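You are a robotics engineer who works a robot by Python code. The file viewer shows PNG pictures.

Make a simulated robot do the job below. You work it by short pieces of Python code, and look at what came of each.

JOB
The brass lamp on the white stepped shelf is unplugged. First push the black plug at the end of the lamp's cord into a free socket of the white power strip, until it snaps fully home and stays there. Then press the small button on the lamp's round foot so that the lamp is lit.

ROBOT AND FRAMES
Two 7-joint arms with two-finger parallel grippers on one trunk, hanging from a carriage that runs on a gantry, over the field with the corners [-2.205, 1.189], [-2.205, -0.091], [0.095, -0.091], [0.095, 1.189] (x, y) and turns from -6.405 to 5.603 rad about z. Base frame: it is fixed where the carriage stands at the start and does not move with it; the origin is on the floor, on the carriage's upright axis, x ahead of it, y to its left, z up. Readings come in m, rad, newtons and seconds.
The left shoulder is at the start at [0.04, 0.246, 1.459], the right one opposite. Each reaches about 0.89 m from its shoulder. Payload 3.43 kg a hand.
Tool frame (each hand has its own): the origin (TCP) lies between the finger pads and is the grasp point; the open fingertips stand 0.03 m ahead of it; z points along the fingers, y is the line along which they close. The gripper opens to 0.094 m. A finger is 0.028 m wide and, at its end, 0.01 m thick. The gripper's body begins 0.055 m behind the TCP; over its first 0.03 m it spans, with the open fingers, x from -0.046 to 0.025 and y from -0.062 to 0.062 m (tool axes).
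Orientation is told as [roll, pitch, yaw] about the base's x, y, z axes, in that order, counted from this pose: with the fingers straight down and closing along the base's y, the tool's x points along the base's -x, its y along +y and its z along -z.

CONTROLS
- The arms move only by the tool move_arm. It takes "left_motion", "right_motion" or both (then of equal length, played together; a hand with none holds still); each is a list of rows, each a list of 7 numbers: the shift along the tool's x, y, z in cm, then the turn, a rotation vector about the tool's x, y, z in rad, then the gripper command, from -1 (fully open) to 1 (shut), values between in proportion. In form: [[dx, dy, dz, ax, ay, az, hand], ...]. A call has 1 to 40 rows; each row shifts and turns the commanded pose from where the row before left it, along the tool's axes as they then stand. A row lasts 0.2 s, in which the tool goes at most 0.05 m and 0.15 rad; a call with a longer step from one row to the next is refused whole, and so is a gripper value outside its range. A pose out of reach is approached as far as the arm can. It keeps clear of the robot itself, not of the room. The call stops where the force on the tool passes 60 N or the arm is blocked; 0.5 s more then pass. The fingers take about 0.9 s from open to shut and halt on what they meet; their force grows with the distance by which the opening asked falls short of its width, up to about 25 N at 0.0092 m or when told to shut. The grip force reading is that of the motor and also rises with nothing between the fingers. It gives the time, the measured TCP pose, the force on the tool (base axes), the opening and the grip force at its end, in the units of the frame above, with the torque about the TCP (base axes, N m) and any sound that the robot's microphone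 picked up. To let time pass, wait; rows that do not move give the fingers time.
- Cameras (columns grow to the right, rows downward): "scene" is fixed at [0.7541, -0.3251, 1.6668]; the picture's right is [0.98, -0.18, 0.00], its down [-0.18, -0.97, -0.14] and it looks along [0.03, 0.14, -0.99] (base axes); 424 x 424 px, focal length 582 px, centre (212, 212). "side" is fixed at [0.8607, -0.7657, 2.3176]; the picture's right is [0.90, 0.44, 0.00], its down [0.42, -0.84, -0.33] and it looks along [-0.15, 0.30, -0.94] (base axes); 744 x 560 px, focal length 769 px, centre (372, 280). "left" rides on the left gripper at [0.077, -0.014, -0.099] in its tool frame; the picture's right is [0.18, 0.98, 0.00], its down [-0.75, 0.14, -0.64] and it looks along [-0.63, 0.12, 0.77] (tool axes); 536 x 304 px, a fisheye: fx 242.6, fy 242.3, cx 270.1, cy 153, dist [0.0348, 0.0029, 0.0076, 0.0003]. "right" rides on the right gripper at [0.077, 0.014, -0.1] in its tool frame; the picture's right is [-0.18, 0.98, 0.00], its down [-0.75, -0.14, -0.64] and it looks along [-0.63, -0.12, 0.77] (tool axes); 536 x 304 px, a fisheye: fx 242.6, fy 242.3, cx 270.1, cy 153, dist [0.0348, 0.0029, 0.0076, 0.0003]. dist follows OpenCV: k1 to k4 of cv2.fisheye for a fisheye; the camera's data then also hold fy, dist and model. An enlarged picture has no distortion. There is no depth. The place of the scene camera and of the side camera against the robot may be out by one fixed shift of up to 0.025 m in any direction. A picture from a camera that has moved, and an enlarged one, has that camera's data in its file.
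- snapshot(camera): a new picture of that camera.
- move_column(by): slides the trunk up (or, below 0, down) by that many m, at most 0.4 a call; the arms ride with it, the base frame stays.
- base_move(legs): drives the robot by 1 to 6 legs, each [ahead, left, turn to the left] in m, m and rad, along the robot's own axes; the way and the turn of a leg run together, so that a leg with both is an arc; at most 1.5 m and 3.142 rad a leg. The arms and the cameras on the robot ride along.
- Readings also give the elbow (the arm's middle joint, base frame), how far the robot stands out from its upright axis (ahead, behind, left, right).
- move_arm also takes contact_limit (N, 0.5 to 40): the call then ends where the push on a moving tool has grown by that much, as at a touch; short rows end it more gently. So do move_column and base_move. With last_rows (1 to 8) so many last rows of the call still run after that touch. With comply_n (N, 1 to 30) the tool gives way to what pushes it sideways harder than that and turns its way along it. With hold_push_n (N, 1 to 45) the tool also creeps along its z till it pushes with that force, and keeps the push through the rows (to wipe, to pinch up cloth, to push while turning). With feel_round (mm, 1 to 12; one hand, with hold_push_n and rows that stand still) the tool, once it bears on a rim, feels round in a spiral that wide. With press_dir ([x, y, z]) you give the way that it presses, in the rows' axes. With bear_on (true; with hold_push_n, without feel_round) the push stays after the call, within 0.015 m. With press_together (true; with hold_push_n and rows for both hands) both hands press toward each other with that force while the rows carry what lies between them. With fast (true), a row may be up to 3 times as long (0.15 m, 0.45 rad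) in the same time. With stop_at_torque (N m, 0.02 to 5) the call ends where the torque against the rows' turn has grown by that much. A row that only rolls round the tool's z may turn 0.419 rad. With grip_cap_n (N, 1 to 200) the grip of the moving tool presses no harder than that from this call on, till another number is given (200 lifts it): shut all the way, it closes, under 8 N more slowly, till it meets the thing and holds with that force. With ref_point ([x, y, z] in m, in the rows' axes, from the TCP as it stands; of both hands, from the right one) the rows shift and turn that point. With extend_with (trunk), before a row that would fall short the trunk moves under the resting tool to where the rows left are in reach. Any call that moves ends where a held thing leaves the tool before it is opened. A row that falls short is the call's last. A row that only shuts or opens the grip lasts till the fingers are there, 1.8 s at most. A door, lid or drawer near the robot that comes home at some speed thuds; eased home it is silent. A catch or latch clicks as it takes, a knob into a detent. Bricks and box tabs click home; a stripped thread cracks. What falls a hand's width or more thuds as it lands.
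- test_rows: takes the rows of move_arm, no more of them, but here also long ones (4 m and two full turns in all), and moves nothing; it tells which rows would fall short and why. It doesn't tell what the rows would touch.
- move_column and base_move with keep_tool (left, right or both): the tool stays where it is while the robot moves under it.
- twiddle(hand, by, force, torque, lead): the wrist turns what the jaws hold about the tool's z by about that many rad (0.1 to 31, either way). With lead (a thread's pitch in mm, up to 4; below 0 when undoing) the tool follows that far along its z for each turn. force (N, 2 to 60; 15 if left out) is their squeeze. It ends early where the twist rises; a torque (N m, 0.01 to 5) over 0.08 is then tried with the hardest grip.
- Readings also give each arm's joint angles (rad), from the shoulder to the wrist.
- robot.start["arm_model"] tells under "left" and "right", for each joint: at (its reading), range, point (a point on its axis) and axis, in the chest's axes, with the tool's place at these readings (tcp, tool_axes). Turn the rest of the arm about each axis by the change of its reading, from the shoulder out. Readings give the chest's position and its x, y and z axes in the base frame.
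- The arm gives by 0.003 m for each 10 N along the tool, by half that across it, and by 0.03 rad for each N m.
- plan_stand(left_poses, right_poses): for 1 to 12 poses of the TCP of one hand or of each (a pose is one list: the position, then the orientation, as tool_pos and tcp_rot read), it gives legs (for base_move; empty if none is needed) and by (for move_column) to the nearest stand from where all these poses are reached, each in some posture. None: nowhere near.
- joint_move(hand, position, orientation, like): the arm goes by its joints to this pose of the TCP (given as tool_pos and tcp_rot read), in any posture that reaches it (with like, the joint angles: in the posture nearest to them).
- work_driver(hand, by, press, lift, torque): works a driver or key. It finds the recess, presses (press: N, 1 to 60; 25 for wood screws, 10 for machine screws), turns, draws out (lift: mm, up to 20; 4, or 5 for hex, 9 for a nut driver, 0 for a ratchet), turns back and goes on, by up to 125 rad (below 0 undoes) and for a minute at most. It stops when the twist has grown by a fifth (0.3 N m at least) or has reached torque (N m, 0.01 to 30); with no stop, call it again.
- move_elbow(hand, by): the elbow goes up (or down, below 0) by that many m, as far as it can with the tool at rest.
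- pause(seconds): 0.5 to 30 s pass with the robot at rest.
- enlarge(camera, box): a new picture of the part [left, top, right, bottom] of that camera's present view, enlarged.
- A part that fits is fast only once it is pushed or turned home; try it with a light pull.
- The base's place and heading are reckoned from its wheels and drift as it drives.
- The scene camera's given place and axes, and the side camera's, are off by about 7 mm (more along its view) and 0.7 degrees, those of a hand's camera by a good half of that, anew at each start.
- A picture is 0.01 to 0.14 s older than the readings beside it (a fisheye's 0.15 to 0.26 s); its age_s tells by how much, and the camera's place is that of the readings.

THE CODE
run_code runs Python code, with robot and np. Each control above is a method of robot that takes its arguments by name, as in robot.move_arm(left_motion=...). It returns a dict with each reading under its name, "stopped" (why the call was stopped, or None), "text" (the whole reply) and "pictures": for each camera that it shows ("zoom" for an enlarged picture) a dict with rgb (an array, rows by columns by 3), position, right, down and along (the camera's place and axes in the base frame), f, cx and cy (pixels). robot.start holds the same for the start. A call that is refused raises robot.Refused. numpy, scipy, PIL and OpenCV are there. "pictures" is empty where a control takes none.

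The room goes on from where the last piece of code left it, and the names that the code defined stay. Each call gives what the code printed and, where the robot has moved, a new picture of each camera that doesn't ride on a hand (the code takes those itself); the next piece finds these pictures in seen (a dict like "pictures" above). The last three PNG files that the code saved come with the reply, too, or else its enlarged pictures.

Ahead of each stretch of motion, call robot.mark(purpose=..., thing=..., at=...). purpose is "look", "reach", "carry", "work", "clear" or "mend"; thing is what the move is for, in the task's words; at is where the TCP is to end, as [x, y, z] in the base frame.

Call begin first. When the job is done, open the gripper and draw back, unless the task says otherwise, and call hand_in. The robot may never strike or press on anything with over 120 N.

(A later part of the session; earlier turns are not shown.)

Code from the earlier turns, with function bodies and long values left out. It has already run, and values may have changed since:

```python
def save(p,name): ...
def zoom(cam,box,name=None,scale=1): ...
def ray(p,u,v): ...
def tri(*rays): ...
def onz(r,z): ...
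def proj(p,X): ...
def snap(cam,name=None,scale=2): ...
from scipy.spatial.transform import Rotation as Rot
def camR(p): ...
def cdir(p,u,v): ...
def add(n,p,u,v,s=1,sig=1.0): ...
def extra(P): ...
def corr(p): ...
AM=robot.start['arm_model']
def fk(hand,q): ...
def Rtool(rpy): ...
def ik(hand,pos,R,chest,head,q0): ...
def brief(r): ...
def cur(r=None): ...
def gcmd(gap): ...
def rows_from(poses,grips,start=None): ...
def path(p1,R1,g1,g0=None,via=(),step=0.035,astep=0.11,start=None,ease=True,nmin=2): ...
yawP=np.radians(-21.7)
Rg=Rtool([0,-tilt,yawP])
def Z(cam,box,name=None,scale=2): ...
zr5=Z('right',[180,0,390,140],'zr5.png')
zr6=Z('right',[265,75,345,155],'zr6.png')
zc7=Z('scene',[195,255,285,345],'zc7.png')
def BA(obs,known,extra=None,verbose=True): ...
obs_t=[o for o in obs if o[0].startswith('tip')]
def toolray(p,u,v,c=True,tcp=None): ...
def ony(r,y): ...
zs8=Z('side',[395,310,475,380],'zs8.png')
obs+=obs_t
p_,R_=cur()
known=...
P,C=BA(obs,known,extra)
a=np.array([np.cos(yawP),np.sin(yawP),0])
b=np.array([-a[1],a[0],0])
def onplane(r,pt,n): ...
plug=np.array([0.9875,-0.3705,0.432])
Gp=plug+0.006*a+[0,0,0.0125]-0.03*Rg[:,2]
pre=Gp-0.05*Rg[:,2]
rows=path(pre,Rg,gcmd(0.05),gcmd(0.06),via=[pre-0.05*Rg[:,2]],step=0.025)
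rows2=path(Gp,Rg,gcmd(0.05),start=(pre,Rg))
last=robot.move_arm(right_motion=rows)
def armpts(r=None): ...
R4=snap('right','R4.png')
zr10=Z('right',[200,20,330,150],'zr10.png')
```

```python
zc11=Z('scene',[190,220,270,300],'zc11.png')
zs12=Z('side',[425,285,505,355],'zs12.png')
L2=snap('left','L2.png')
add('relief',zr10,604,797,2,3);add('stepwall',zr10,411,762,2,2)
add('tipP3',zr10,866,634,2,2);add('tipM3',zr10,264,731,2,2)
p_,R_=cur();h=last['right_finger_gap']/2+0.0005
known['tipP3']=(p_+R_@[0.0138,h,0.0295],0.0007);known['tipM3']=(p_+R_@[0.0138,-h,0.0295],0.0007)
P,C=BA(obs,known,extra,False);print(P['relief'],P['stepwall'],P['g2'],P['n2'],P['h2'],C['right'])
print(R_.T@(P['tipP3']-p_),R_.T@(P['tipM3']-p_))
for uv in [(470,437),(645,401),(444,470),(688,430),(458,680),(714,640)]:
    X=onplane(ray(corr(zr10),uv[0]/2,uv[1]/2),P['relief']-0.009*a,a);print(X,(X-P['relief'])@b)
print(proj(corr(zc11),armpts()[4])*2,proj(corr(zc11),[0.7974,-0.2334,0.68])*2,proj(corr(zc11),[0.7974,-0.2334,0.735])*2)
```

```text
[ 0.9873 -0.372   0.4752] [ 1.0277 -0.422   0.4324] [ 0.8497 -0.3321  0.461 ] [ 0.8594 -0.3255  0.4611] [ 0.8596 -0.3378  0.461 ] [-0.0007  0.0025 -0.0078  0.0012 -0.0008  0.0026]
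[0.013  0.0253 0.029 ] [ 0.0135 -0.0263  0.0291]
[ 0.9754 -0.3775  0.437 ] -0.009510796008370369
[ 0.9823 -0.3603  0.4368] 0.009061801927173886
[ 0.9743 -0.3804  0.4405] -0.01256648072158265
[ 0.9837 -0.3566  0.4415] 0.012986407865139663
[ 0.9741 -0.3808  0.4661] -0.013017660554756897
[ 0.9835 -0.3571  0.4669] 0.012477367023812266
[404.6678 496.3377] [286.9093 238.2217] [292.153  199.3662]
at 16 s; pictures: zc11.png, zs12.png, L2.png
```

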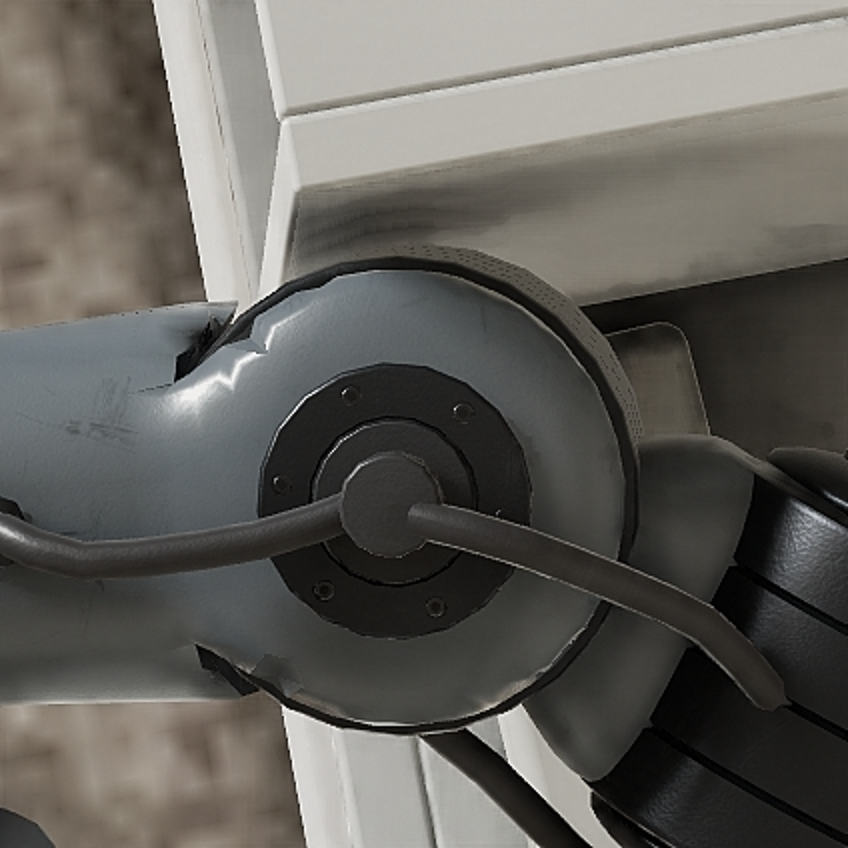

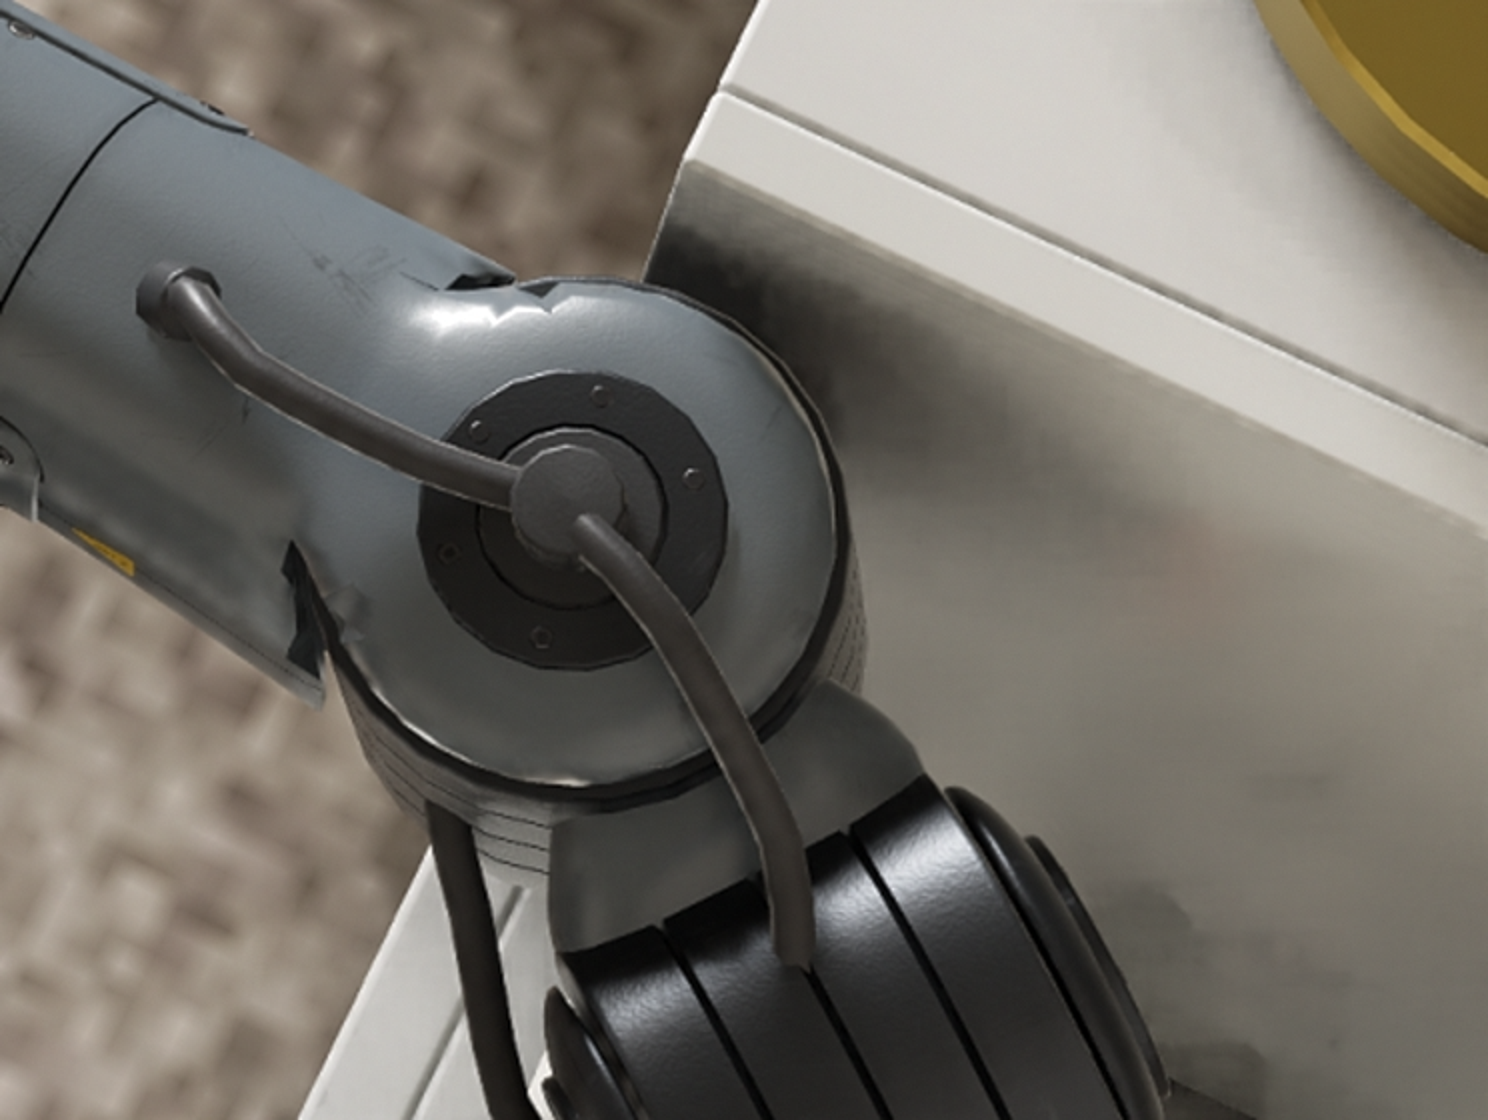

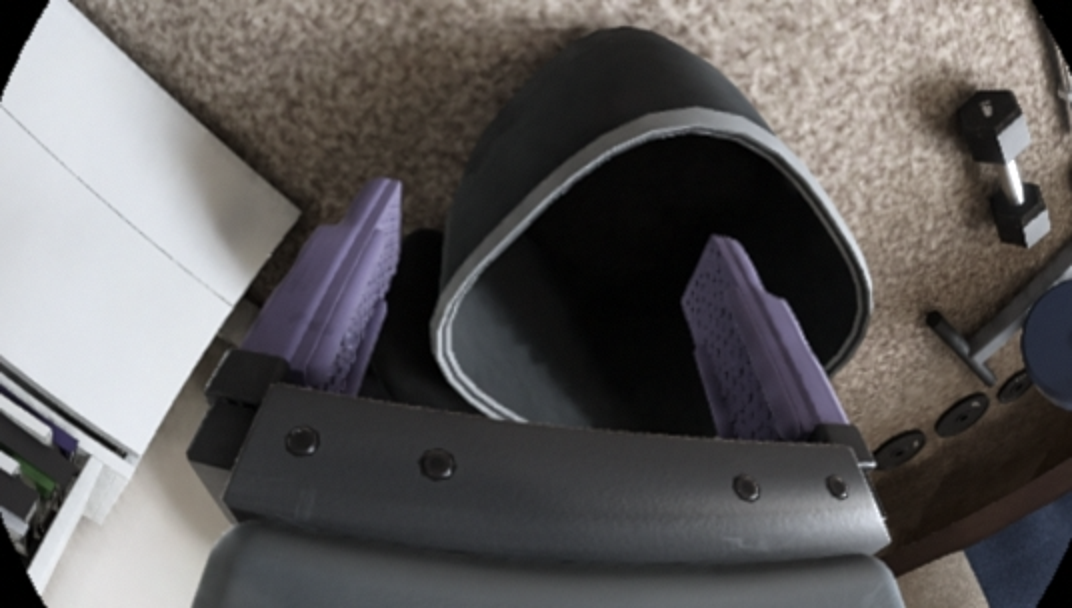

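```python
def fkfull(q,hand='right'):
    m=AM[hand];R=np.eye(3);t=np.zeros(3);pts=[];axs=[]
    for i in range(7):
        p=np.array(m['point'][i]);a_=np.array(m['axis'][i]);a_=a_/np.linalg.norm(a_)
        pts.append(R@p+t);axs.append(R@a_)
        Ri=Rot.from_rotvec(a_*(q[i]-m['at'][i])).as_matrix()
        t=R@(p-Ri@p)+t;R=R@Ri
    A=np.array(last['chest axes'])
    return np.array(pts)@A+last['chest position'],np.array(axs)@A,(R@np.array(m['tcp'])+t)@A+last['chest position']
def gap5(q):
    pts,axs,tcp=fkfull(q);ax=axs[4]
    return -0.2334-(pts[4][1]+0.0374*np.sqrt(1-ax[1]**2)+0.04*abs(ax[1])),pts[4],ax,pts[3],tcp
q=np.array(last['right_joint angles']);print(gap5(q))
plug=np.array([0.9873,-0.3720,0.432])
Gp=plug+0.006*a+[0,0,0.0125]-0.03*Rg[:,2]
for u in (0,.25,.5,.75,1):
    q,e,pts=ik('right',cur()[0]*(1-u)+Gp*u,Rg,np.array(last['chest position']),0.687,q);print(u,q.round(2),round(e,4),gap5(q))
print(last['text'])
```

```text
(np.float64(0.0022694162208886925), array([ 0.8082, -0.2773,  0.6758]), array([ 0.1192,  0.1117, -0.9866]), array([ 0.5248, -0.2498,  0.6764]), array([ 0.9582, -0.3609,  0.5135]))
0 [ 0.62  0.41  0.69  0.96  0.56 -1.1  -0.32] 0.0 (np.float64(0.0021859238682021), array([ 0.809 , -0.2771,  0.6766]), array([ 0.1186,  0.1079, -0.9871]), array([ 0.5255, -0.2503,  0.6771]), array([ 0.9583, -0.3605,  0.514 ]))
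0.25 [ 0.64  0.42  0.71  0.9   0.53 -1.05 -0.31] 0.0 (np.float64(0.004786224986039256), array([ 0.8132, -0.2804,  0.6693]), array([ 0.0782,  0.1294, -0.9885]), array([ 0.5303, -0.251 ,  0.6824]), array([ 0.9636, -0.3626,  0.5034]))
0.5 [ 0.66  0.44  0.72  0.83  0.5  -1.01 -0.29] 0.0 (np.float64(0.007660087365034679), array([ 0.8176, -0.284 ,  0.6622]), array([ 0.0346,  0.1496, -0.9882]), array([ 0.5358, -0.2528,  0.6886]), array([ 0.9689, -0.3646,  0.4928]))
0.75 [ 0.68  0.46  0.73  0.75  0.47 -0.96 -0.27] 0.0001 (np.float64(0.010856335920661986), array([ 0.8221, -0.2879,  0.6552]), array([-0.0134,  0.1684, -0.9856]), array([ 0.5421, -0.2557,  0.6962]), array([ 0.9742, -0.3667,  0.4822]))
1 [ 0.71  0.49  0.73  0.65  0.44 -0.9  -0.24] 0.0001 (np.float64(0.014492250663094175), array([ 0.8266, -0.2921,  0.6486]), array([-0.068 ,  0.1854, -0.9803]), array([ 0.5495, -0.26  ,  0.7058]), array([ 0.9795, -0.3688,  0.4716]))
t: 15.7
left_tool_pos: [0.4043, 0.2506, 0.4742]
left_tcp_rot: [-0.001, 0.001, 0.687]
left_contact_force: [0.2, 0.5, 0.3]
left_wrist_torque: [-0.01, -0.01, -0.02]
left_finger_gap: 0.094
left_grasp_force: 0.0
left_joint angles: [0.204, -0.073, -0.426, 1.66, 0.059, -1.876, 0.375]
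left_elbow: [0.06, 0.1597, 0.5856]
right_tool_pos: [0.9578, -0.3605, 0.513]
right_tcp_rot: [0.003, -0.528, -0.384]
right_contact_force: [-1.4, -0.4, 1.5]
right_wrist_torque: [0.01, -0.03, 0.0]
right_finger_gap: 0.0494
right_grasp_force: 0.1
right_joint angles: [0.616, 0.408, 0.7, 0.963, 0.562, -1.094, -0.323]
right_elbow: [0.5231, -0.2467, 0.6755]
right joints allow a turn about the tool's z of: [5.411, -5.061]
the right forearm leant on something, up to 25 N
trunk travel left (down, up): [-0.062, 0.719]
robot x, y, heading: [0.0874, -0.0843, 0.687]
stands out: [0.542, 0.094, 0.306, 0.803]
chest position: [0.09, -0.0899, 0.9093]
chest axes: [[0.7728, 0.6347, -0.0003], [-0.6347, 0.7728, -0.0015], [-0.0007, 0.0013, 1.0]]
at 16 s; pictures: none, as the robot has not moved
```

```python
def brief(r):
    print('stopped',r['stopped'])
    print('\n'.join(l for l in r['text'].split('\n') if not l.startswith(('left_','stands','trunk travel','chest axes','right joints allow'))))
ch=np.array([0.089,-0.0876,0.9095])
# what a least-motion IK would have done on the last move
q=np.array([0.028,0.428,0.41,1.819,0.997,-1.639,-0.293]);p0=np.array([0.7902,-0.3288,0.5738]);v=pre-0.05*Rg[:,2]
for t in np.linspace(0,1,25): q,e,pts=ik('right',(1-t)**2*p0+2*t*(1-t)*v+t*t*pre,Rg,ch,0.687,q)
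print('pred',q.round(3),pts[3],pts[4])
qn=np.array(last['right_joint angles'])
for nm,pp in (('here',cur()[0]),('grasp',Gp)):
    print(nm)
    for d in (0.4,0.2,0,-0.2,-0.4,-0.6,-0.8,-1.0,-1.3):
        q0_=qn.copy();q0_[2]+=d
        q,e,pts=ik('right',pp,Rg,np.array(last['chest position']),0.687,q0_);g=gap5(q)
        print(d,q.round(2),round(e,4),'gap',round(g[0],4),'j5',g[1],'el',g[3])
```

```text
pred [ 0.612  0.412  0.69   0.967  0.559 -1.107 -0.316] [ 0.5232 -0.2488  0.6757] [ 0.8067 -0.2751  0.6761]
here
0.4 [ 0.65  0.4   0.73  0.94  0.62 -1.07 -0.41] 0.0001 gap -0.0035 j5 [ 0.8123 -0.273   0.6798] el [ 0.5292 -0.2427  0.6814]
0.2 [ 0.63  0.4   0.71  0.95  0.59 -1.09 -0.36] 0.0001 gap -0.0005 j5 [ 0.8105 -0.2751  0.678 ] el [ 0.5272 -0.2468  0.679 ]
0 [ 0.62  0.41  0.69  0.96  0.56 -1.1  -0.32] 0.0 gap 0.0022 j5 [ 0.809  -0.2771  0.6766] el [ 0.5255 -0.2503  0.6771]
-0.2 [ 0.61  0.42  0.68  0.97  0.54 -1.11 -0.29] 0.0001 gap 0.0047 j5 [ 0.8076 -0.2789  0.6754] el [ 0.524  -0.2534  0.6755]
-0.4 [ 0.59  0.42  0.67  0.97  0.52 -1.12 -0.26] 0.0001 gap 0.007 j5 [ 0.8065 -0.2806  0.6744] el [ 0.5228 -0.2562  0.6742]
-0.6 [ 0.59  0.43  0.67  0.98  0.5  -1.13 -0.23] 0.0002 gap 0.0091 j5 [ 0.8054 -0.2822  0.6736] el [ 0.5217 -0.2587  0.6731]
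-0.8 [ 0.58  0.43  0.66  0.98  0.48 -1.13 -0.21] 0.0002 gap 0.0111 j5 [ 0.8045 -0.2837  0.6729] el [ 0.5207 -0.261   0.6721]
-1.0 [ 0.57  0.44  0.65  0.98  0.46 -1.14 -0.18] 0.0003 gap 0.013 j5 [ 0.8037 -0.2851  0.6723] el [ 0.5198 -0.2632  0.6713]
-1.3 [ 0.56  0.44  0.64  0.99  0.44 -1.15 -0.15] 0.0004 gap 0.0156 j5 [ 0.8026 -0.2871  0.6715] el [ 0.5187 -0.2662  0.6703]
grasp
0.4 [ 0.75  0.48  0.78  0.63  0.49 -0.87 -0.33] 0.0003 gap 0.0088 j5 [ 0.8299 -0.2883  0.652 ] el [ 0.5534 -0.2543  0.711 ]
0.2 [ 0.73  0.48  0.75  0.64  0.46 -0.89 -0.28] 0.0003 gap 0.0119 j5 [ 0.828  -0.2903  0.65  ] el [ 0.5512 -0.2574  0.708 ]
0 [ 0.71  0.49  0.73  0.65  0.43 -0.9  -0.23] 0.0003 gap 0.015 j5 [ 0.8263 -0.2924  0.6484] el [ 0.5492 -0.2604  0.7054]
-0.2 [ 0.7   0.49  0.71  0.66  0.4  -0.92 -0.19] 0.0002 gap 0.018 j5 [ 0.8249 -0.2944  0.6471] el [ 0.5475 -0.2633  0.7032]
-0.4 [ 0.68  0.5   0.69  0.67  0.38 -0.93 -0.15] 0.0002 gap 0.0209 j5 [ 0.8236 -0.2964  0.6459] el [ 0.5459 -0.2661  0.7013]
-0.6 [ 0.67  0.5   0.67  0.68  0.35 -0.94 -0.11] 0.0002 gap 0.0238 j5 [ 0.8224 -0.2984  0.6449] el [ 0.5446 -0.2688  0.6997]
-0.8 [ 0.66  0.51  0.66  0.68  0.33 -0.95 -0.08] 0.0003 gap 0.0266 j5 [ 0.8213 -0.3004  0.6441] el [ 0.5433 -0.2715  0.6983]
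-1.0 [ 0.65  0.51  0.64  0.69  0.31 -0.96 -0.04] 0.0003 gap 0.0294 j5 [ 0.8203 -0.3024  0.6434] el [ 0.5422 -0.2741  0.6971]
-1.3 [ 0.63  0.52  0.62  0.69  0.27 -0.97  0.01] 0.0004 gap 0.0336 j5 [ 0.819  -0.3054  0.6425] el [ 0.5407 -0.278   0.6957]
at 16 s; pictures: none, as the robot has not moved
```

```python
rows=path(Gp,Rg,gcmd(0.044),gcmd(0.05),via=[pre+0.35*(Gp-pre)+[0,-0.005,0]],start=(pre,Rg),step=0.011)
robot.mark(purpose='reach',thing='black plug',at=[float(x) for x in Gp])
last=robot.move_arm(right_motion=rows);brief(last);print(Gp,gap5(last['right_joint angles'])[0])
zr13=Z('right',[205,45,345,185],'zr13.png')
zs14=Z('side',[465,380,535,440],'zs14.png',1)
```

```text
stopped None
t: 17.1
right_tool_pos: [0.9787, -0.3699, 0.4699]
right_tcp_rot: [0.004, -0.517, -0.386]
right_contact_force: [-0.8, 0.6, 1.4]
right_wrist_torque: [-0.05, 0.06, -0.02]
right_finger_gap: 0.0453
right_grasp_force: 0.0
right_joint angles: [0.719, 0.496, 0.74, 0.635, 0.429, -0.895, -0.239]
right_elbow: [0.5486, -0.2605, 0.7067]
the right forearm leant on something, up to 8 N
robot x, y, heading: [0.0872, -0.0844, 0.687]
chest position: [0.0879, -0.0875, 0.9102]
[ 0.979  -0.3687  0.4705] 0.01648055296842299
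at 17 s; pictures: scene, side, zr13.png, zs14.png
```

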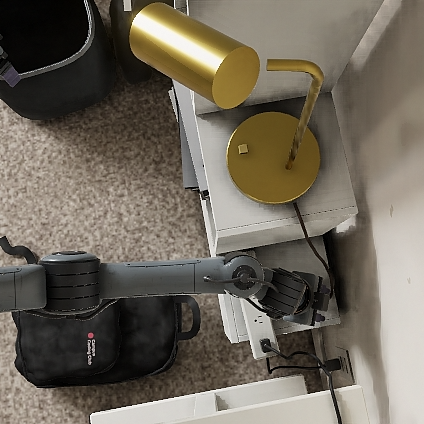

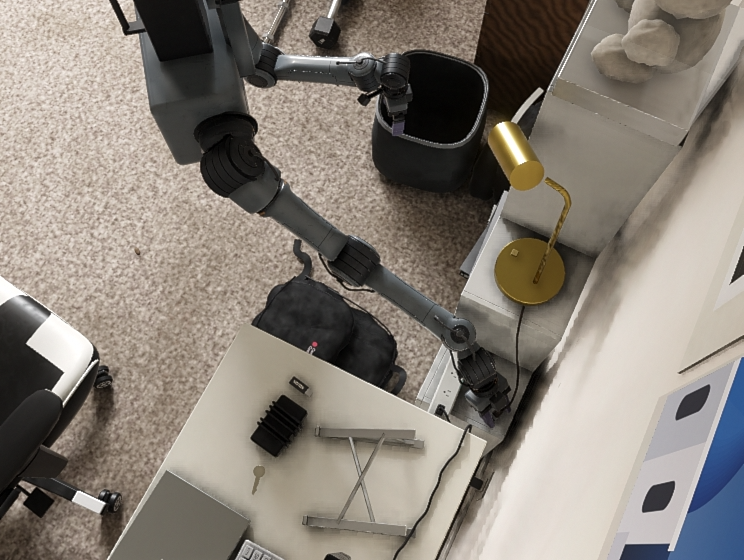

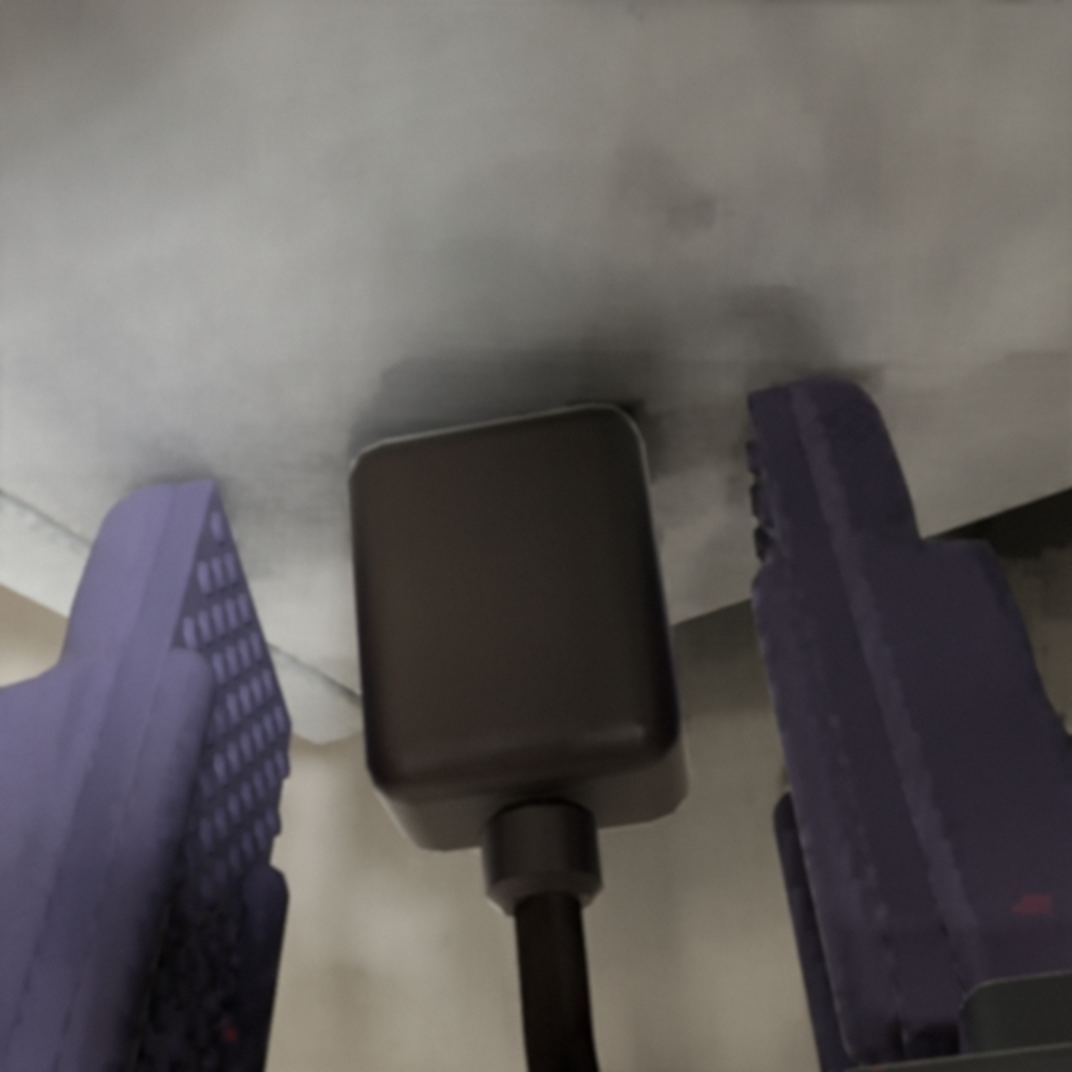

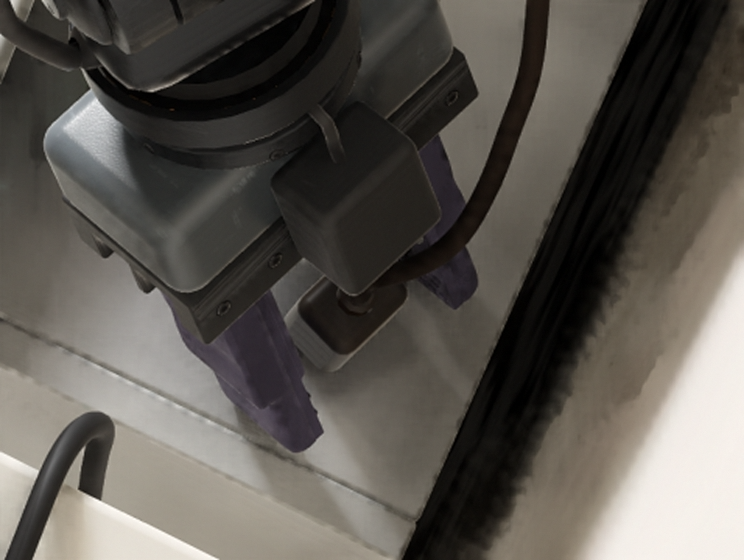

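```python
robot.mark(purpose='reach',thing='black plug',at=[float(x) for x in Gp])
last=robot.move_arm(right_motion=[[0,0.12,0,0,0,0,gcmd(0.034)],[0,0,0,0,0,0,1]]);brief(last)
zr15=Z('right',[205,45,345,185],'zr15.png')
zc16=Z('scene',[240,305,300,365],'zc16.png')
```

```text
stopped None
t: 18.0
right_tool_pos: [0.9803, -0.3682, 0.4705]
right_tcp_rot: [0.003, -0.525, -0.385]
right_contact_force: [0.4, 1.2, 3.2]
right_wrist_torque: [-0.01, 0.01, -0.01]
right_finger_gap: 0.0255
right_grasp_force: 25.3
right_joint angles: [0.721, 0.496, 0.735, 0.628, 0.429, -0.885, -0.234]
right_elbow: [0.5529, -0.2599, 0.7072]
robot x, y, heading: [0.0873, -0.0844, 0.687]
chest position: [0.0882, -0.0873, 0.9089]
at 18 s; pictures: scene, side, zr15.png, zc16.png
```

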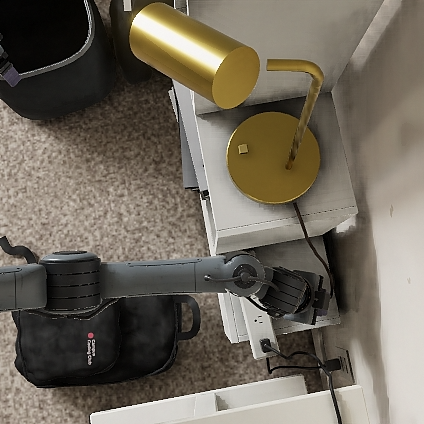

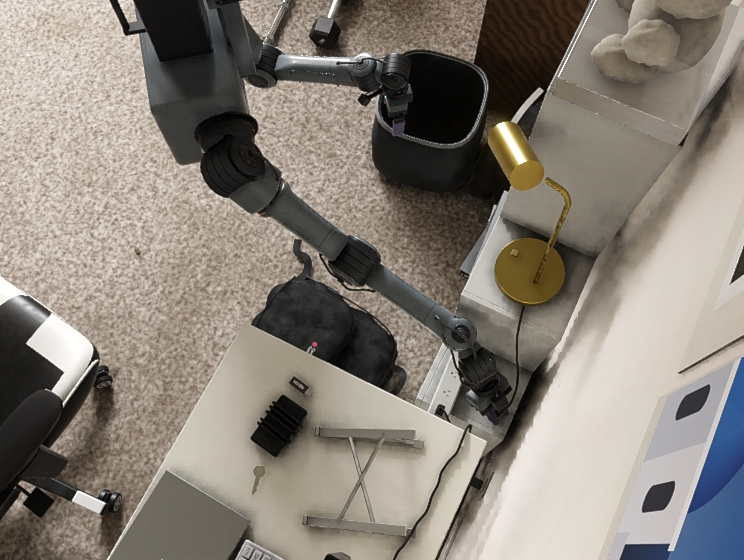

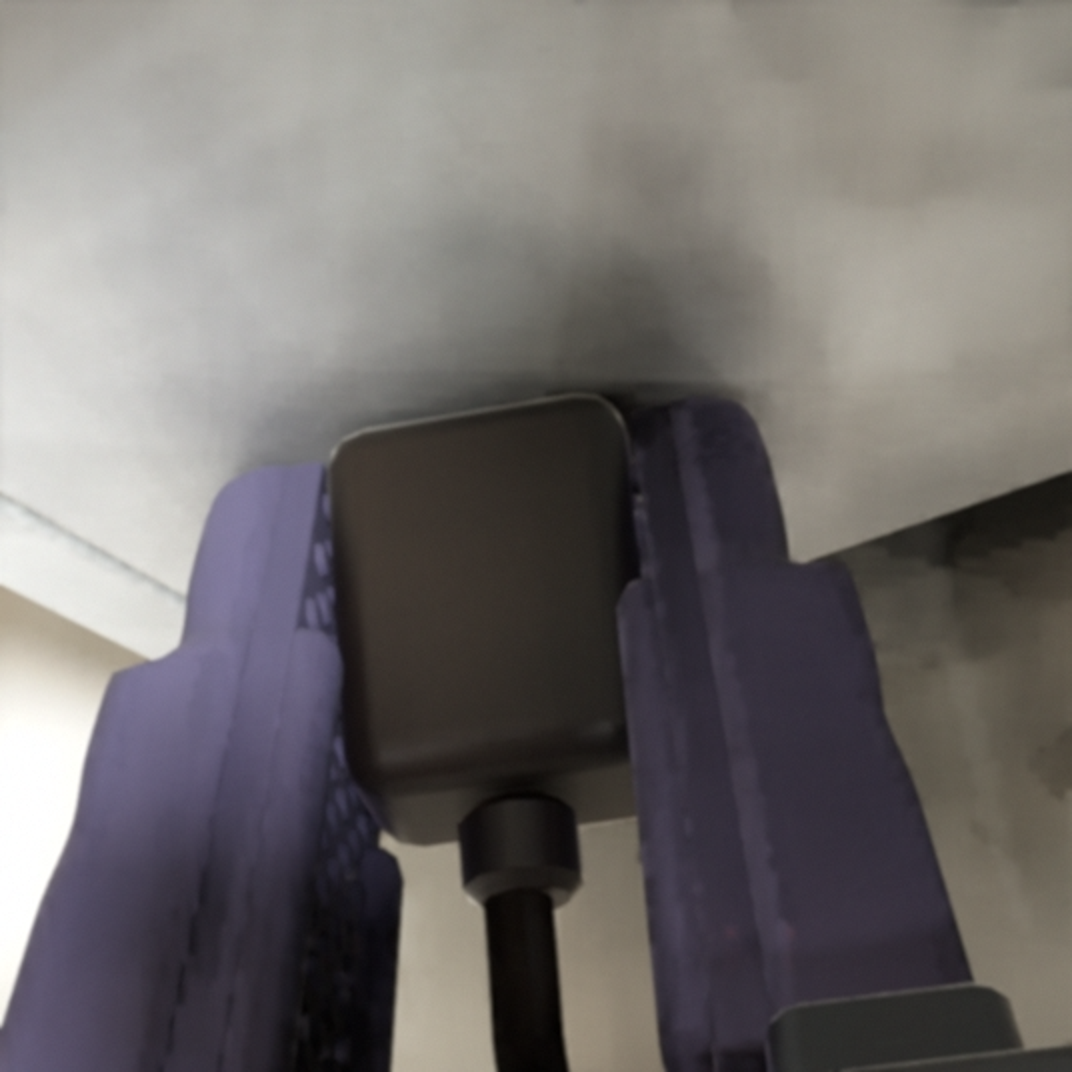

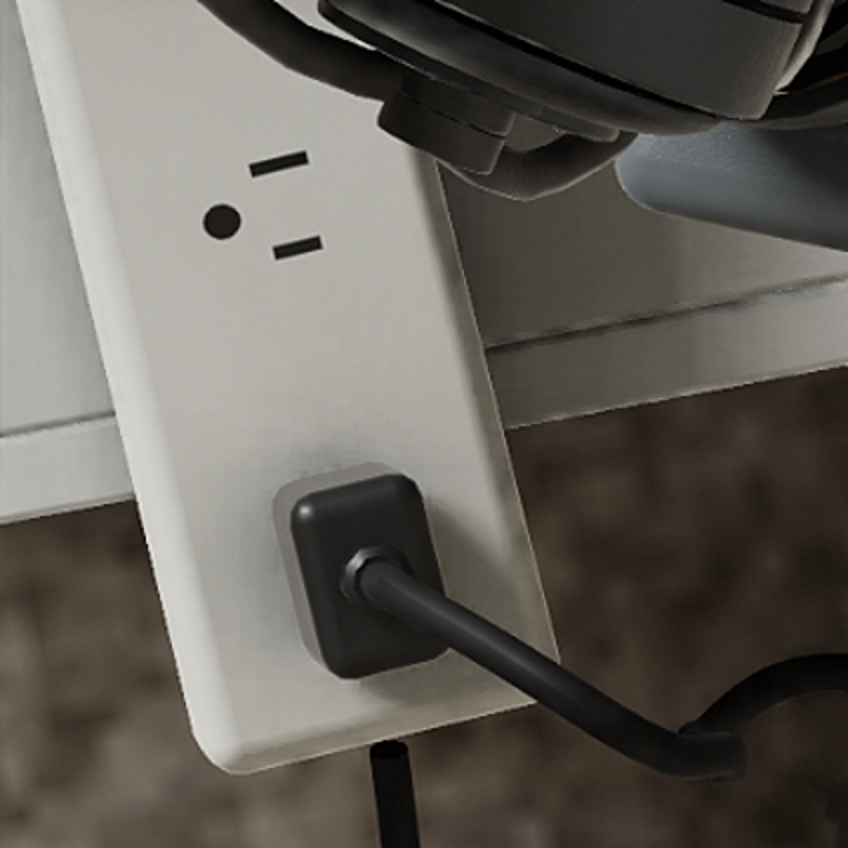

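```python
zst=P['g2'][2]
sy=P['g1']-P['g3'];sy[2]=0;pitch=np.linalg.norm(sy)/2;sy/=np.linalg.norm(sy);sx=np.array([sy[1],-sy[0],0]);yawS=np.arctan2(sx[1],sx[0]);print(pitch,yawS)
c16=corr(zc16)
g3=onz(ray(c16,111,111),zst)
for n,uv,z in [('n',(279,163.5),zst),('h',(297.5,247.5),zst),('top',(369,576),zst+0.033),('relief',(379,580),zst+0.043),('edgeL',(135,500),zst-0.028),('edgeR',(505,428),zst-0.003)]:
    X=onz(ray(c16,uv[0]/2,uv[1]/2),z)-g3;print(n,X@sx,X@sy)
p_,R_=cur()
pb=R_.T@(plug-p_);pb[1]=0;up_t=R_.T@[0,0,1.];print(pb,up_t)
sock=(P['n2']+P['h2'])/2;print(sock)
Rs=Rtool([0,-0.525,yawS])
hov=sock+[0,0,0.028]-Rs@pb
def simulate(rows,show=True):
    p,R=cur();q=np.array(last['right_joint angles']);out=[]
    for r in rows:
        p=p+R@np.array(r[:3])/100;R=R@Rot.from_rotvec(r[3:6]).as_matrix()
        q,e,pts=ik('right',p,R,np.array(last['chest position']),0.687,q);g=gap5(q)
        if show: print('tcp',p.round(3),'plug',(p+R@pb).round(3),'cam',(p+R@[.085,.015,-.11]).round(3),'gap',round(g[0],3),'j5',g[1].round(3),'el',g[3].round(2),'q',q[3:6].round(2),round(e,3))
        out.append((p,R,q,pts))
    return out
rows=path(hov,Rs,1,via=[p_+[-0.005,-0.004,0.075],hov+[0.05,-0.015,0.012]],step=0.016)
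simulate(rows);print(robot.test_rows(right_motion=rows)['text'])
```

```text
0.05066515109921866 0.04141997703736605
n 0.010008685705554833 0.006171455702048649
h 0.0097237462413232 -0.006001886533585424
top 0.0058951753240125936 -0.05035315446190827
relief 0.006319285943953339 -0.05032690708011557
edgeL -0.02007076910540032 -0.0371928349284389
edgeR 0.03287193037623037 -0.03778029818092908
[0.0124 0.     0.0373] [-0.5012  0.0026 -0.8653]
[ 0.8595 -0.3316  0.461 ]
tcp [ 0.979 -0.369  0.48 ] plug [ 0.987 -0.371  0.442] cam [ 0.864 -0.309  0.533] gap 0.016 j5 [ 0.825 -0.293  0.655] el [ 0.55 -0.26  0.7 ] q [ 0.69  0.43 -0.93] 0.0
tcp [ 0.976 -0.368  0.493] plug [ 0.984 -0.371  0.455] cam [ 0.859 -0.313  0.546] gap 0.018 j5 [ 0.821 -0.295  0.663] el [ 0.54 -0.26  0.7 ] q [ 0.78  0.43 -0.99] 0.0
tcp [ 0.969 -0.367  0.507] plug [ 0.977 -0.369  0.469] cam [ 0.85  -0.317  0.56 ] gap 0.021 j5 [ 0.813 -0.297  0.672] el [ 0.53 -0.26  0.68] q [ 0.89  0.43 -1.06] 0.0
tcp [ 0.957 -0.364  0.52 ] plug [ 0.965 -0.366  0.482] cam [ 0.836 -0.319  0.573] gap 0.022 j5 [ 0.8   -0.298  0.68 ] el [ 0.52 -0.25  0.67] q [ 1.01  0.43 -1.14] 0.0
tcp [ 0.941 -0.36   0.529] plug [ 0.949 -0.361  0.491] cam [ 0.818 -0.32   0.582] gap 0.023 j5 [ 0.784 -0.297  0.684] el [ 0.5  -0.25  0.66] q [ 1.14  0.42 -1.22] 0.0
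tcp [ 0.923 -0.354  0.534] plug [ 0.931 -0.355  0.495] cam [ 0.798 -0.321  0.586] gap 0.022 j5 [ 0.766 -0.297  0.684] el [ 0.49 -0.25  0.64] q [ 1.26  0.4  -1.27] 0.0
tcp [ 0.905 -0.349  0.535] plug [ 0.913 -0.349  0.496] cam [ 0.779 -0.321  0.587] gap 0.022 j5 [ 0.747 -0.296  0.683] el [ 0.47 -0.24  0.63] q [ 1.35  0.38 -1.32] 0.0
tcp [ 0.888 -0.343  0.534] plug [ 0.896 -0.344  0.495] cam [ 0.761 -0.321  0.586] gap 0.021 j5 [ 0.73  -0.295  0.68 ] el [ 0.46 -0.24  0.62] q [ 1.43  0.36 -1.35] 0.0
tcp [ 0.873 -0.339  0.532] plug [ 0.881 -0.339  0.493] cam [ 0.745 -0.322  0.585] gap 0.02 j5 [ 0.715 -0.295  0.677] el [ 0.44 -0.23  0.61] q [ 1.5   0.34 -1.38] 0.0
tcp [ 0.861 -0.335  0.53 ] plug [ 0.869 -0.335  0.491] cam [ 0.732 -0.322  0.582] gap 0.019 j5 [ 0.703 -0.294  0.674] el [ 0.43 -0.23  0.61] q [ 1.55  0.32 -1.39] 0.0
tcp [ 0.852 -0.332  0.528] plug [ 0.86  -0.332  0.489] cam [ 0.722 -0.322  0.58 ] gap 0.018 j5 [ 0.694 -0.294  0.672] el [ 0.43 -0.22  0.61] q [ 1.58  0.3  -1.41] 0.0
every row is in reach
at 18 s; pictures: scene, side
```

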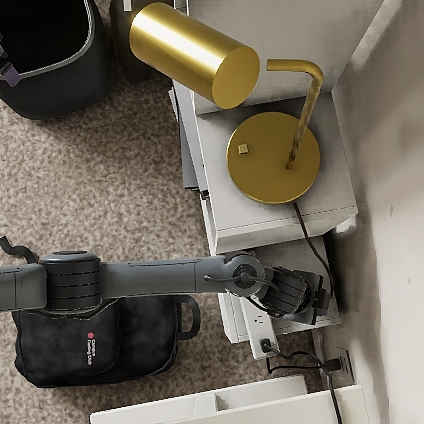

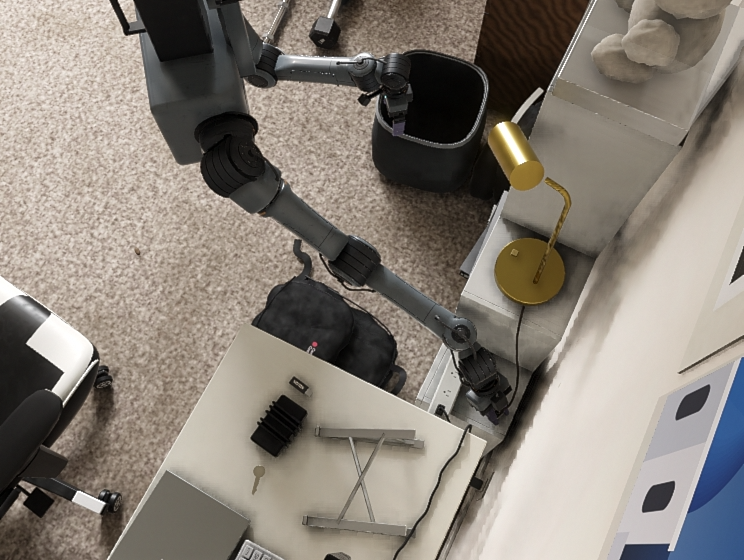

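```python
sock=P['g2']+0.0062*sx
hov=sock+[0,0,0.026]-Rs@pb
rows=path(hov,Rs,1,via=[p_+[-0.005,-0.006,0.075],hov+[0.05,-0.017,0.012]],step=0.016)
robot.mark(purpose='carry',thing='black plug',at=[float(x) for x in hov])
last=robot.move_arm(right_motion=rows);brief(last);print(hov)
R5=snap('right','R5.png');R5['cam']='right';R5['tcp']=cur()
zr17=Z('right',[190,5,350,165],'zr17.png')
zs18=Z('side',[425,340,485,400],'zs18.png',2)
```

```text
stopped None
t: 20.7
right_tool_pos: [0.8477, -0.3333, 0.5242]
right_tcp_rot: [-0.005, -0.52, 0.04]
right_contact_force: [-0.9, -0.9, -1.3]
right_wrist_torque: [0.02, 0.09, -0.02]
right_finger_gap: 0.0251
right_grasp_force: 25.1
right_joint angles: [0.353, 0.136, 0.911, 1.588, 0.298, -1.403, -0.613]
right_elbow: [0.4247, -0.2232, 0.6031]
robot x, y, heading: [0.0872, -0.0844, 0.687]
chest position: [0.0877, -0.0874, 0.9089]
[ 0.848  -0.3322  0.5255]
at 21 s; pictures: scene, side, R5.png, zr17.png, zs18.png
```

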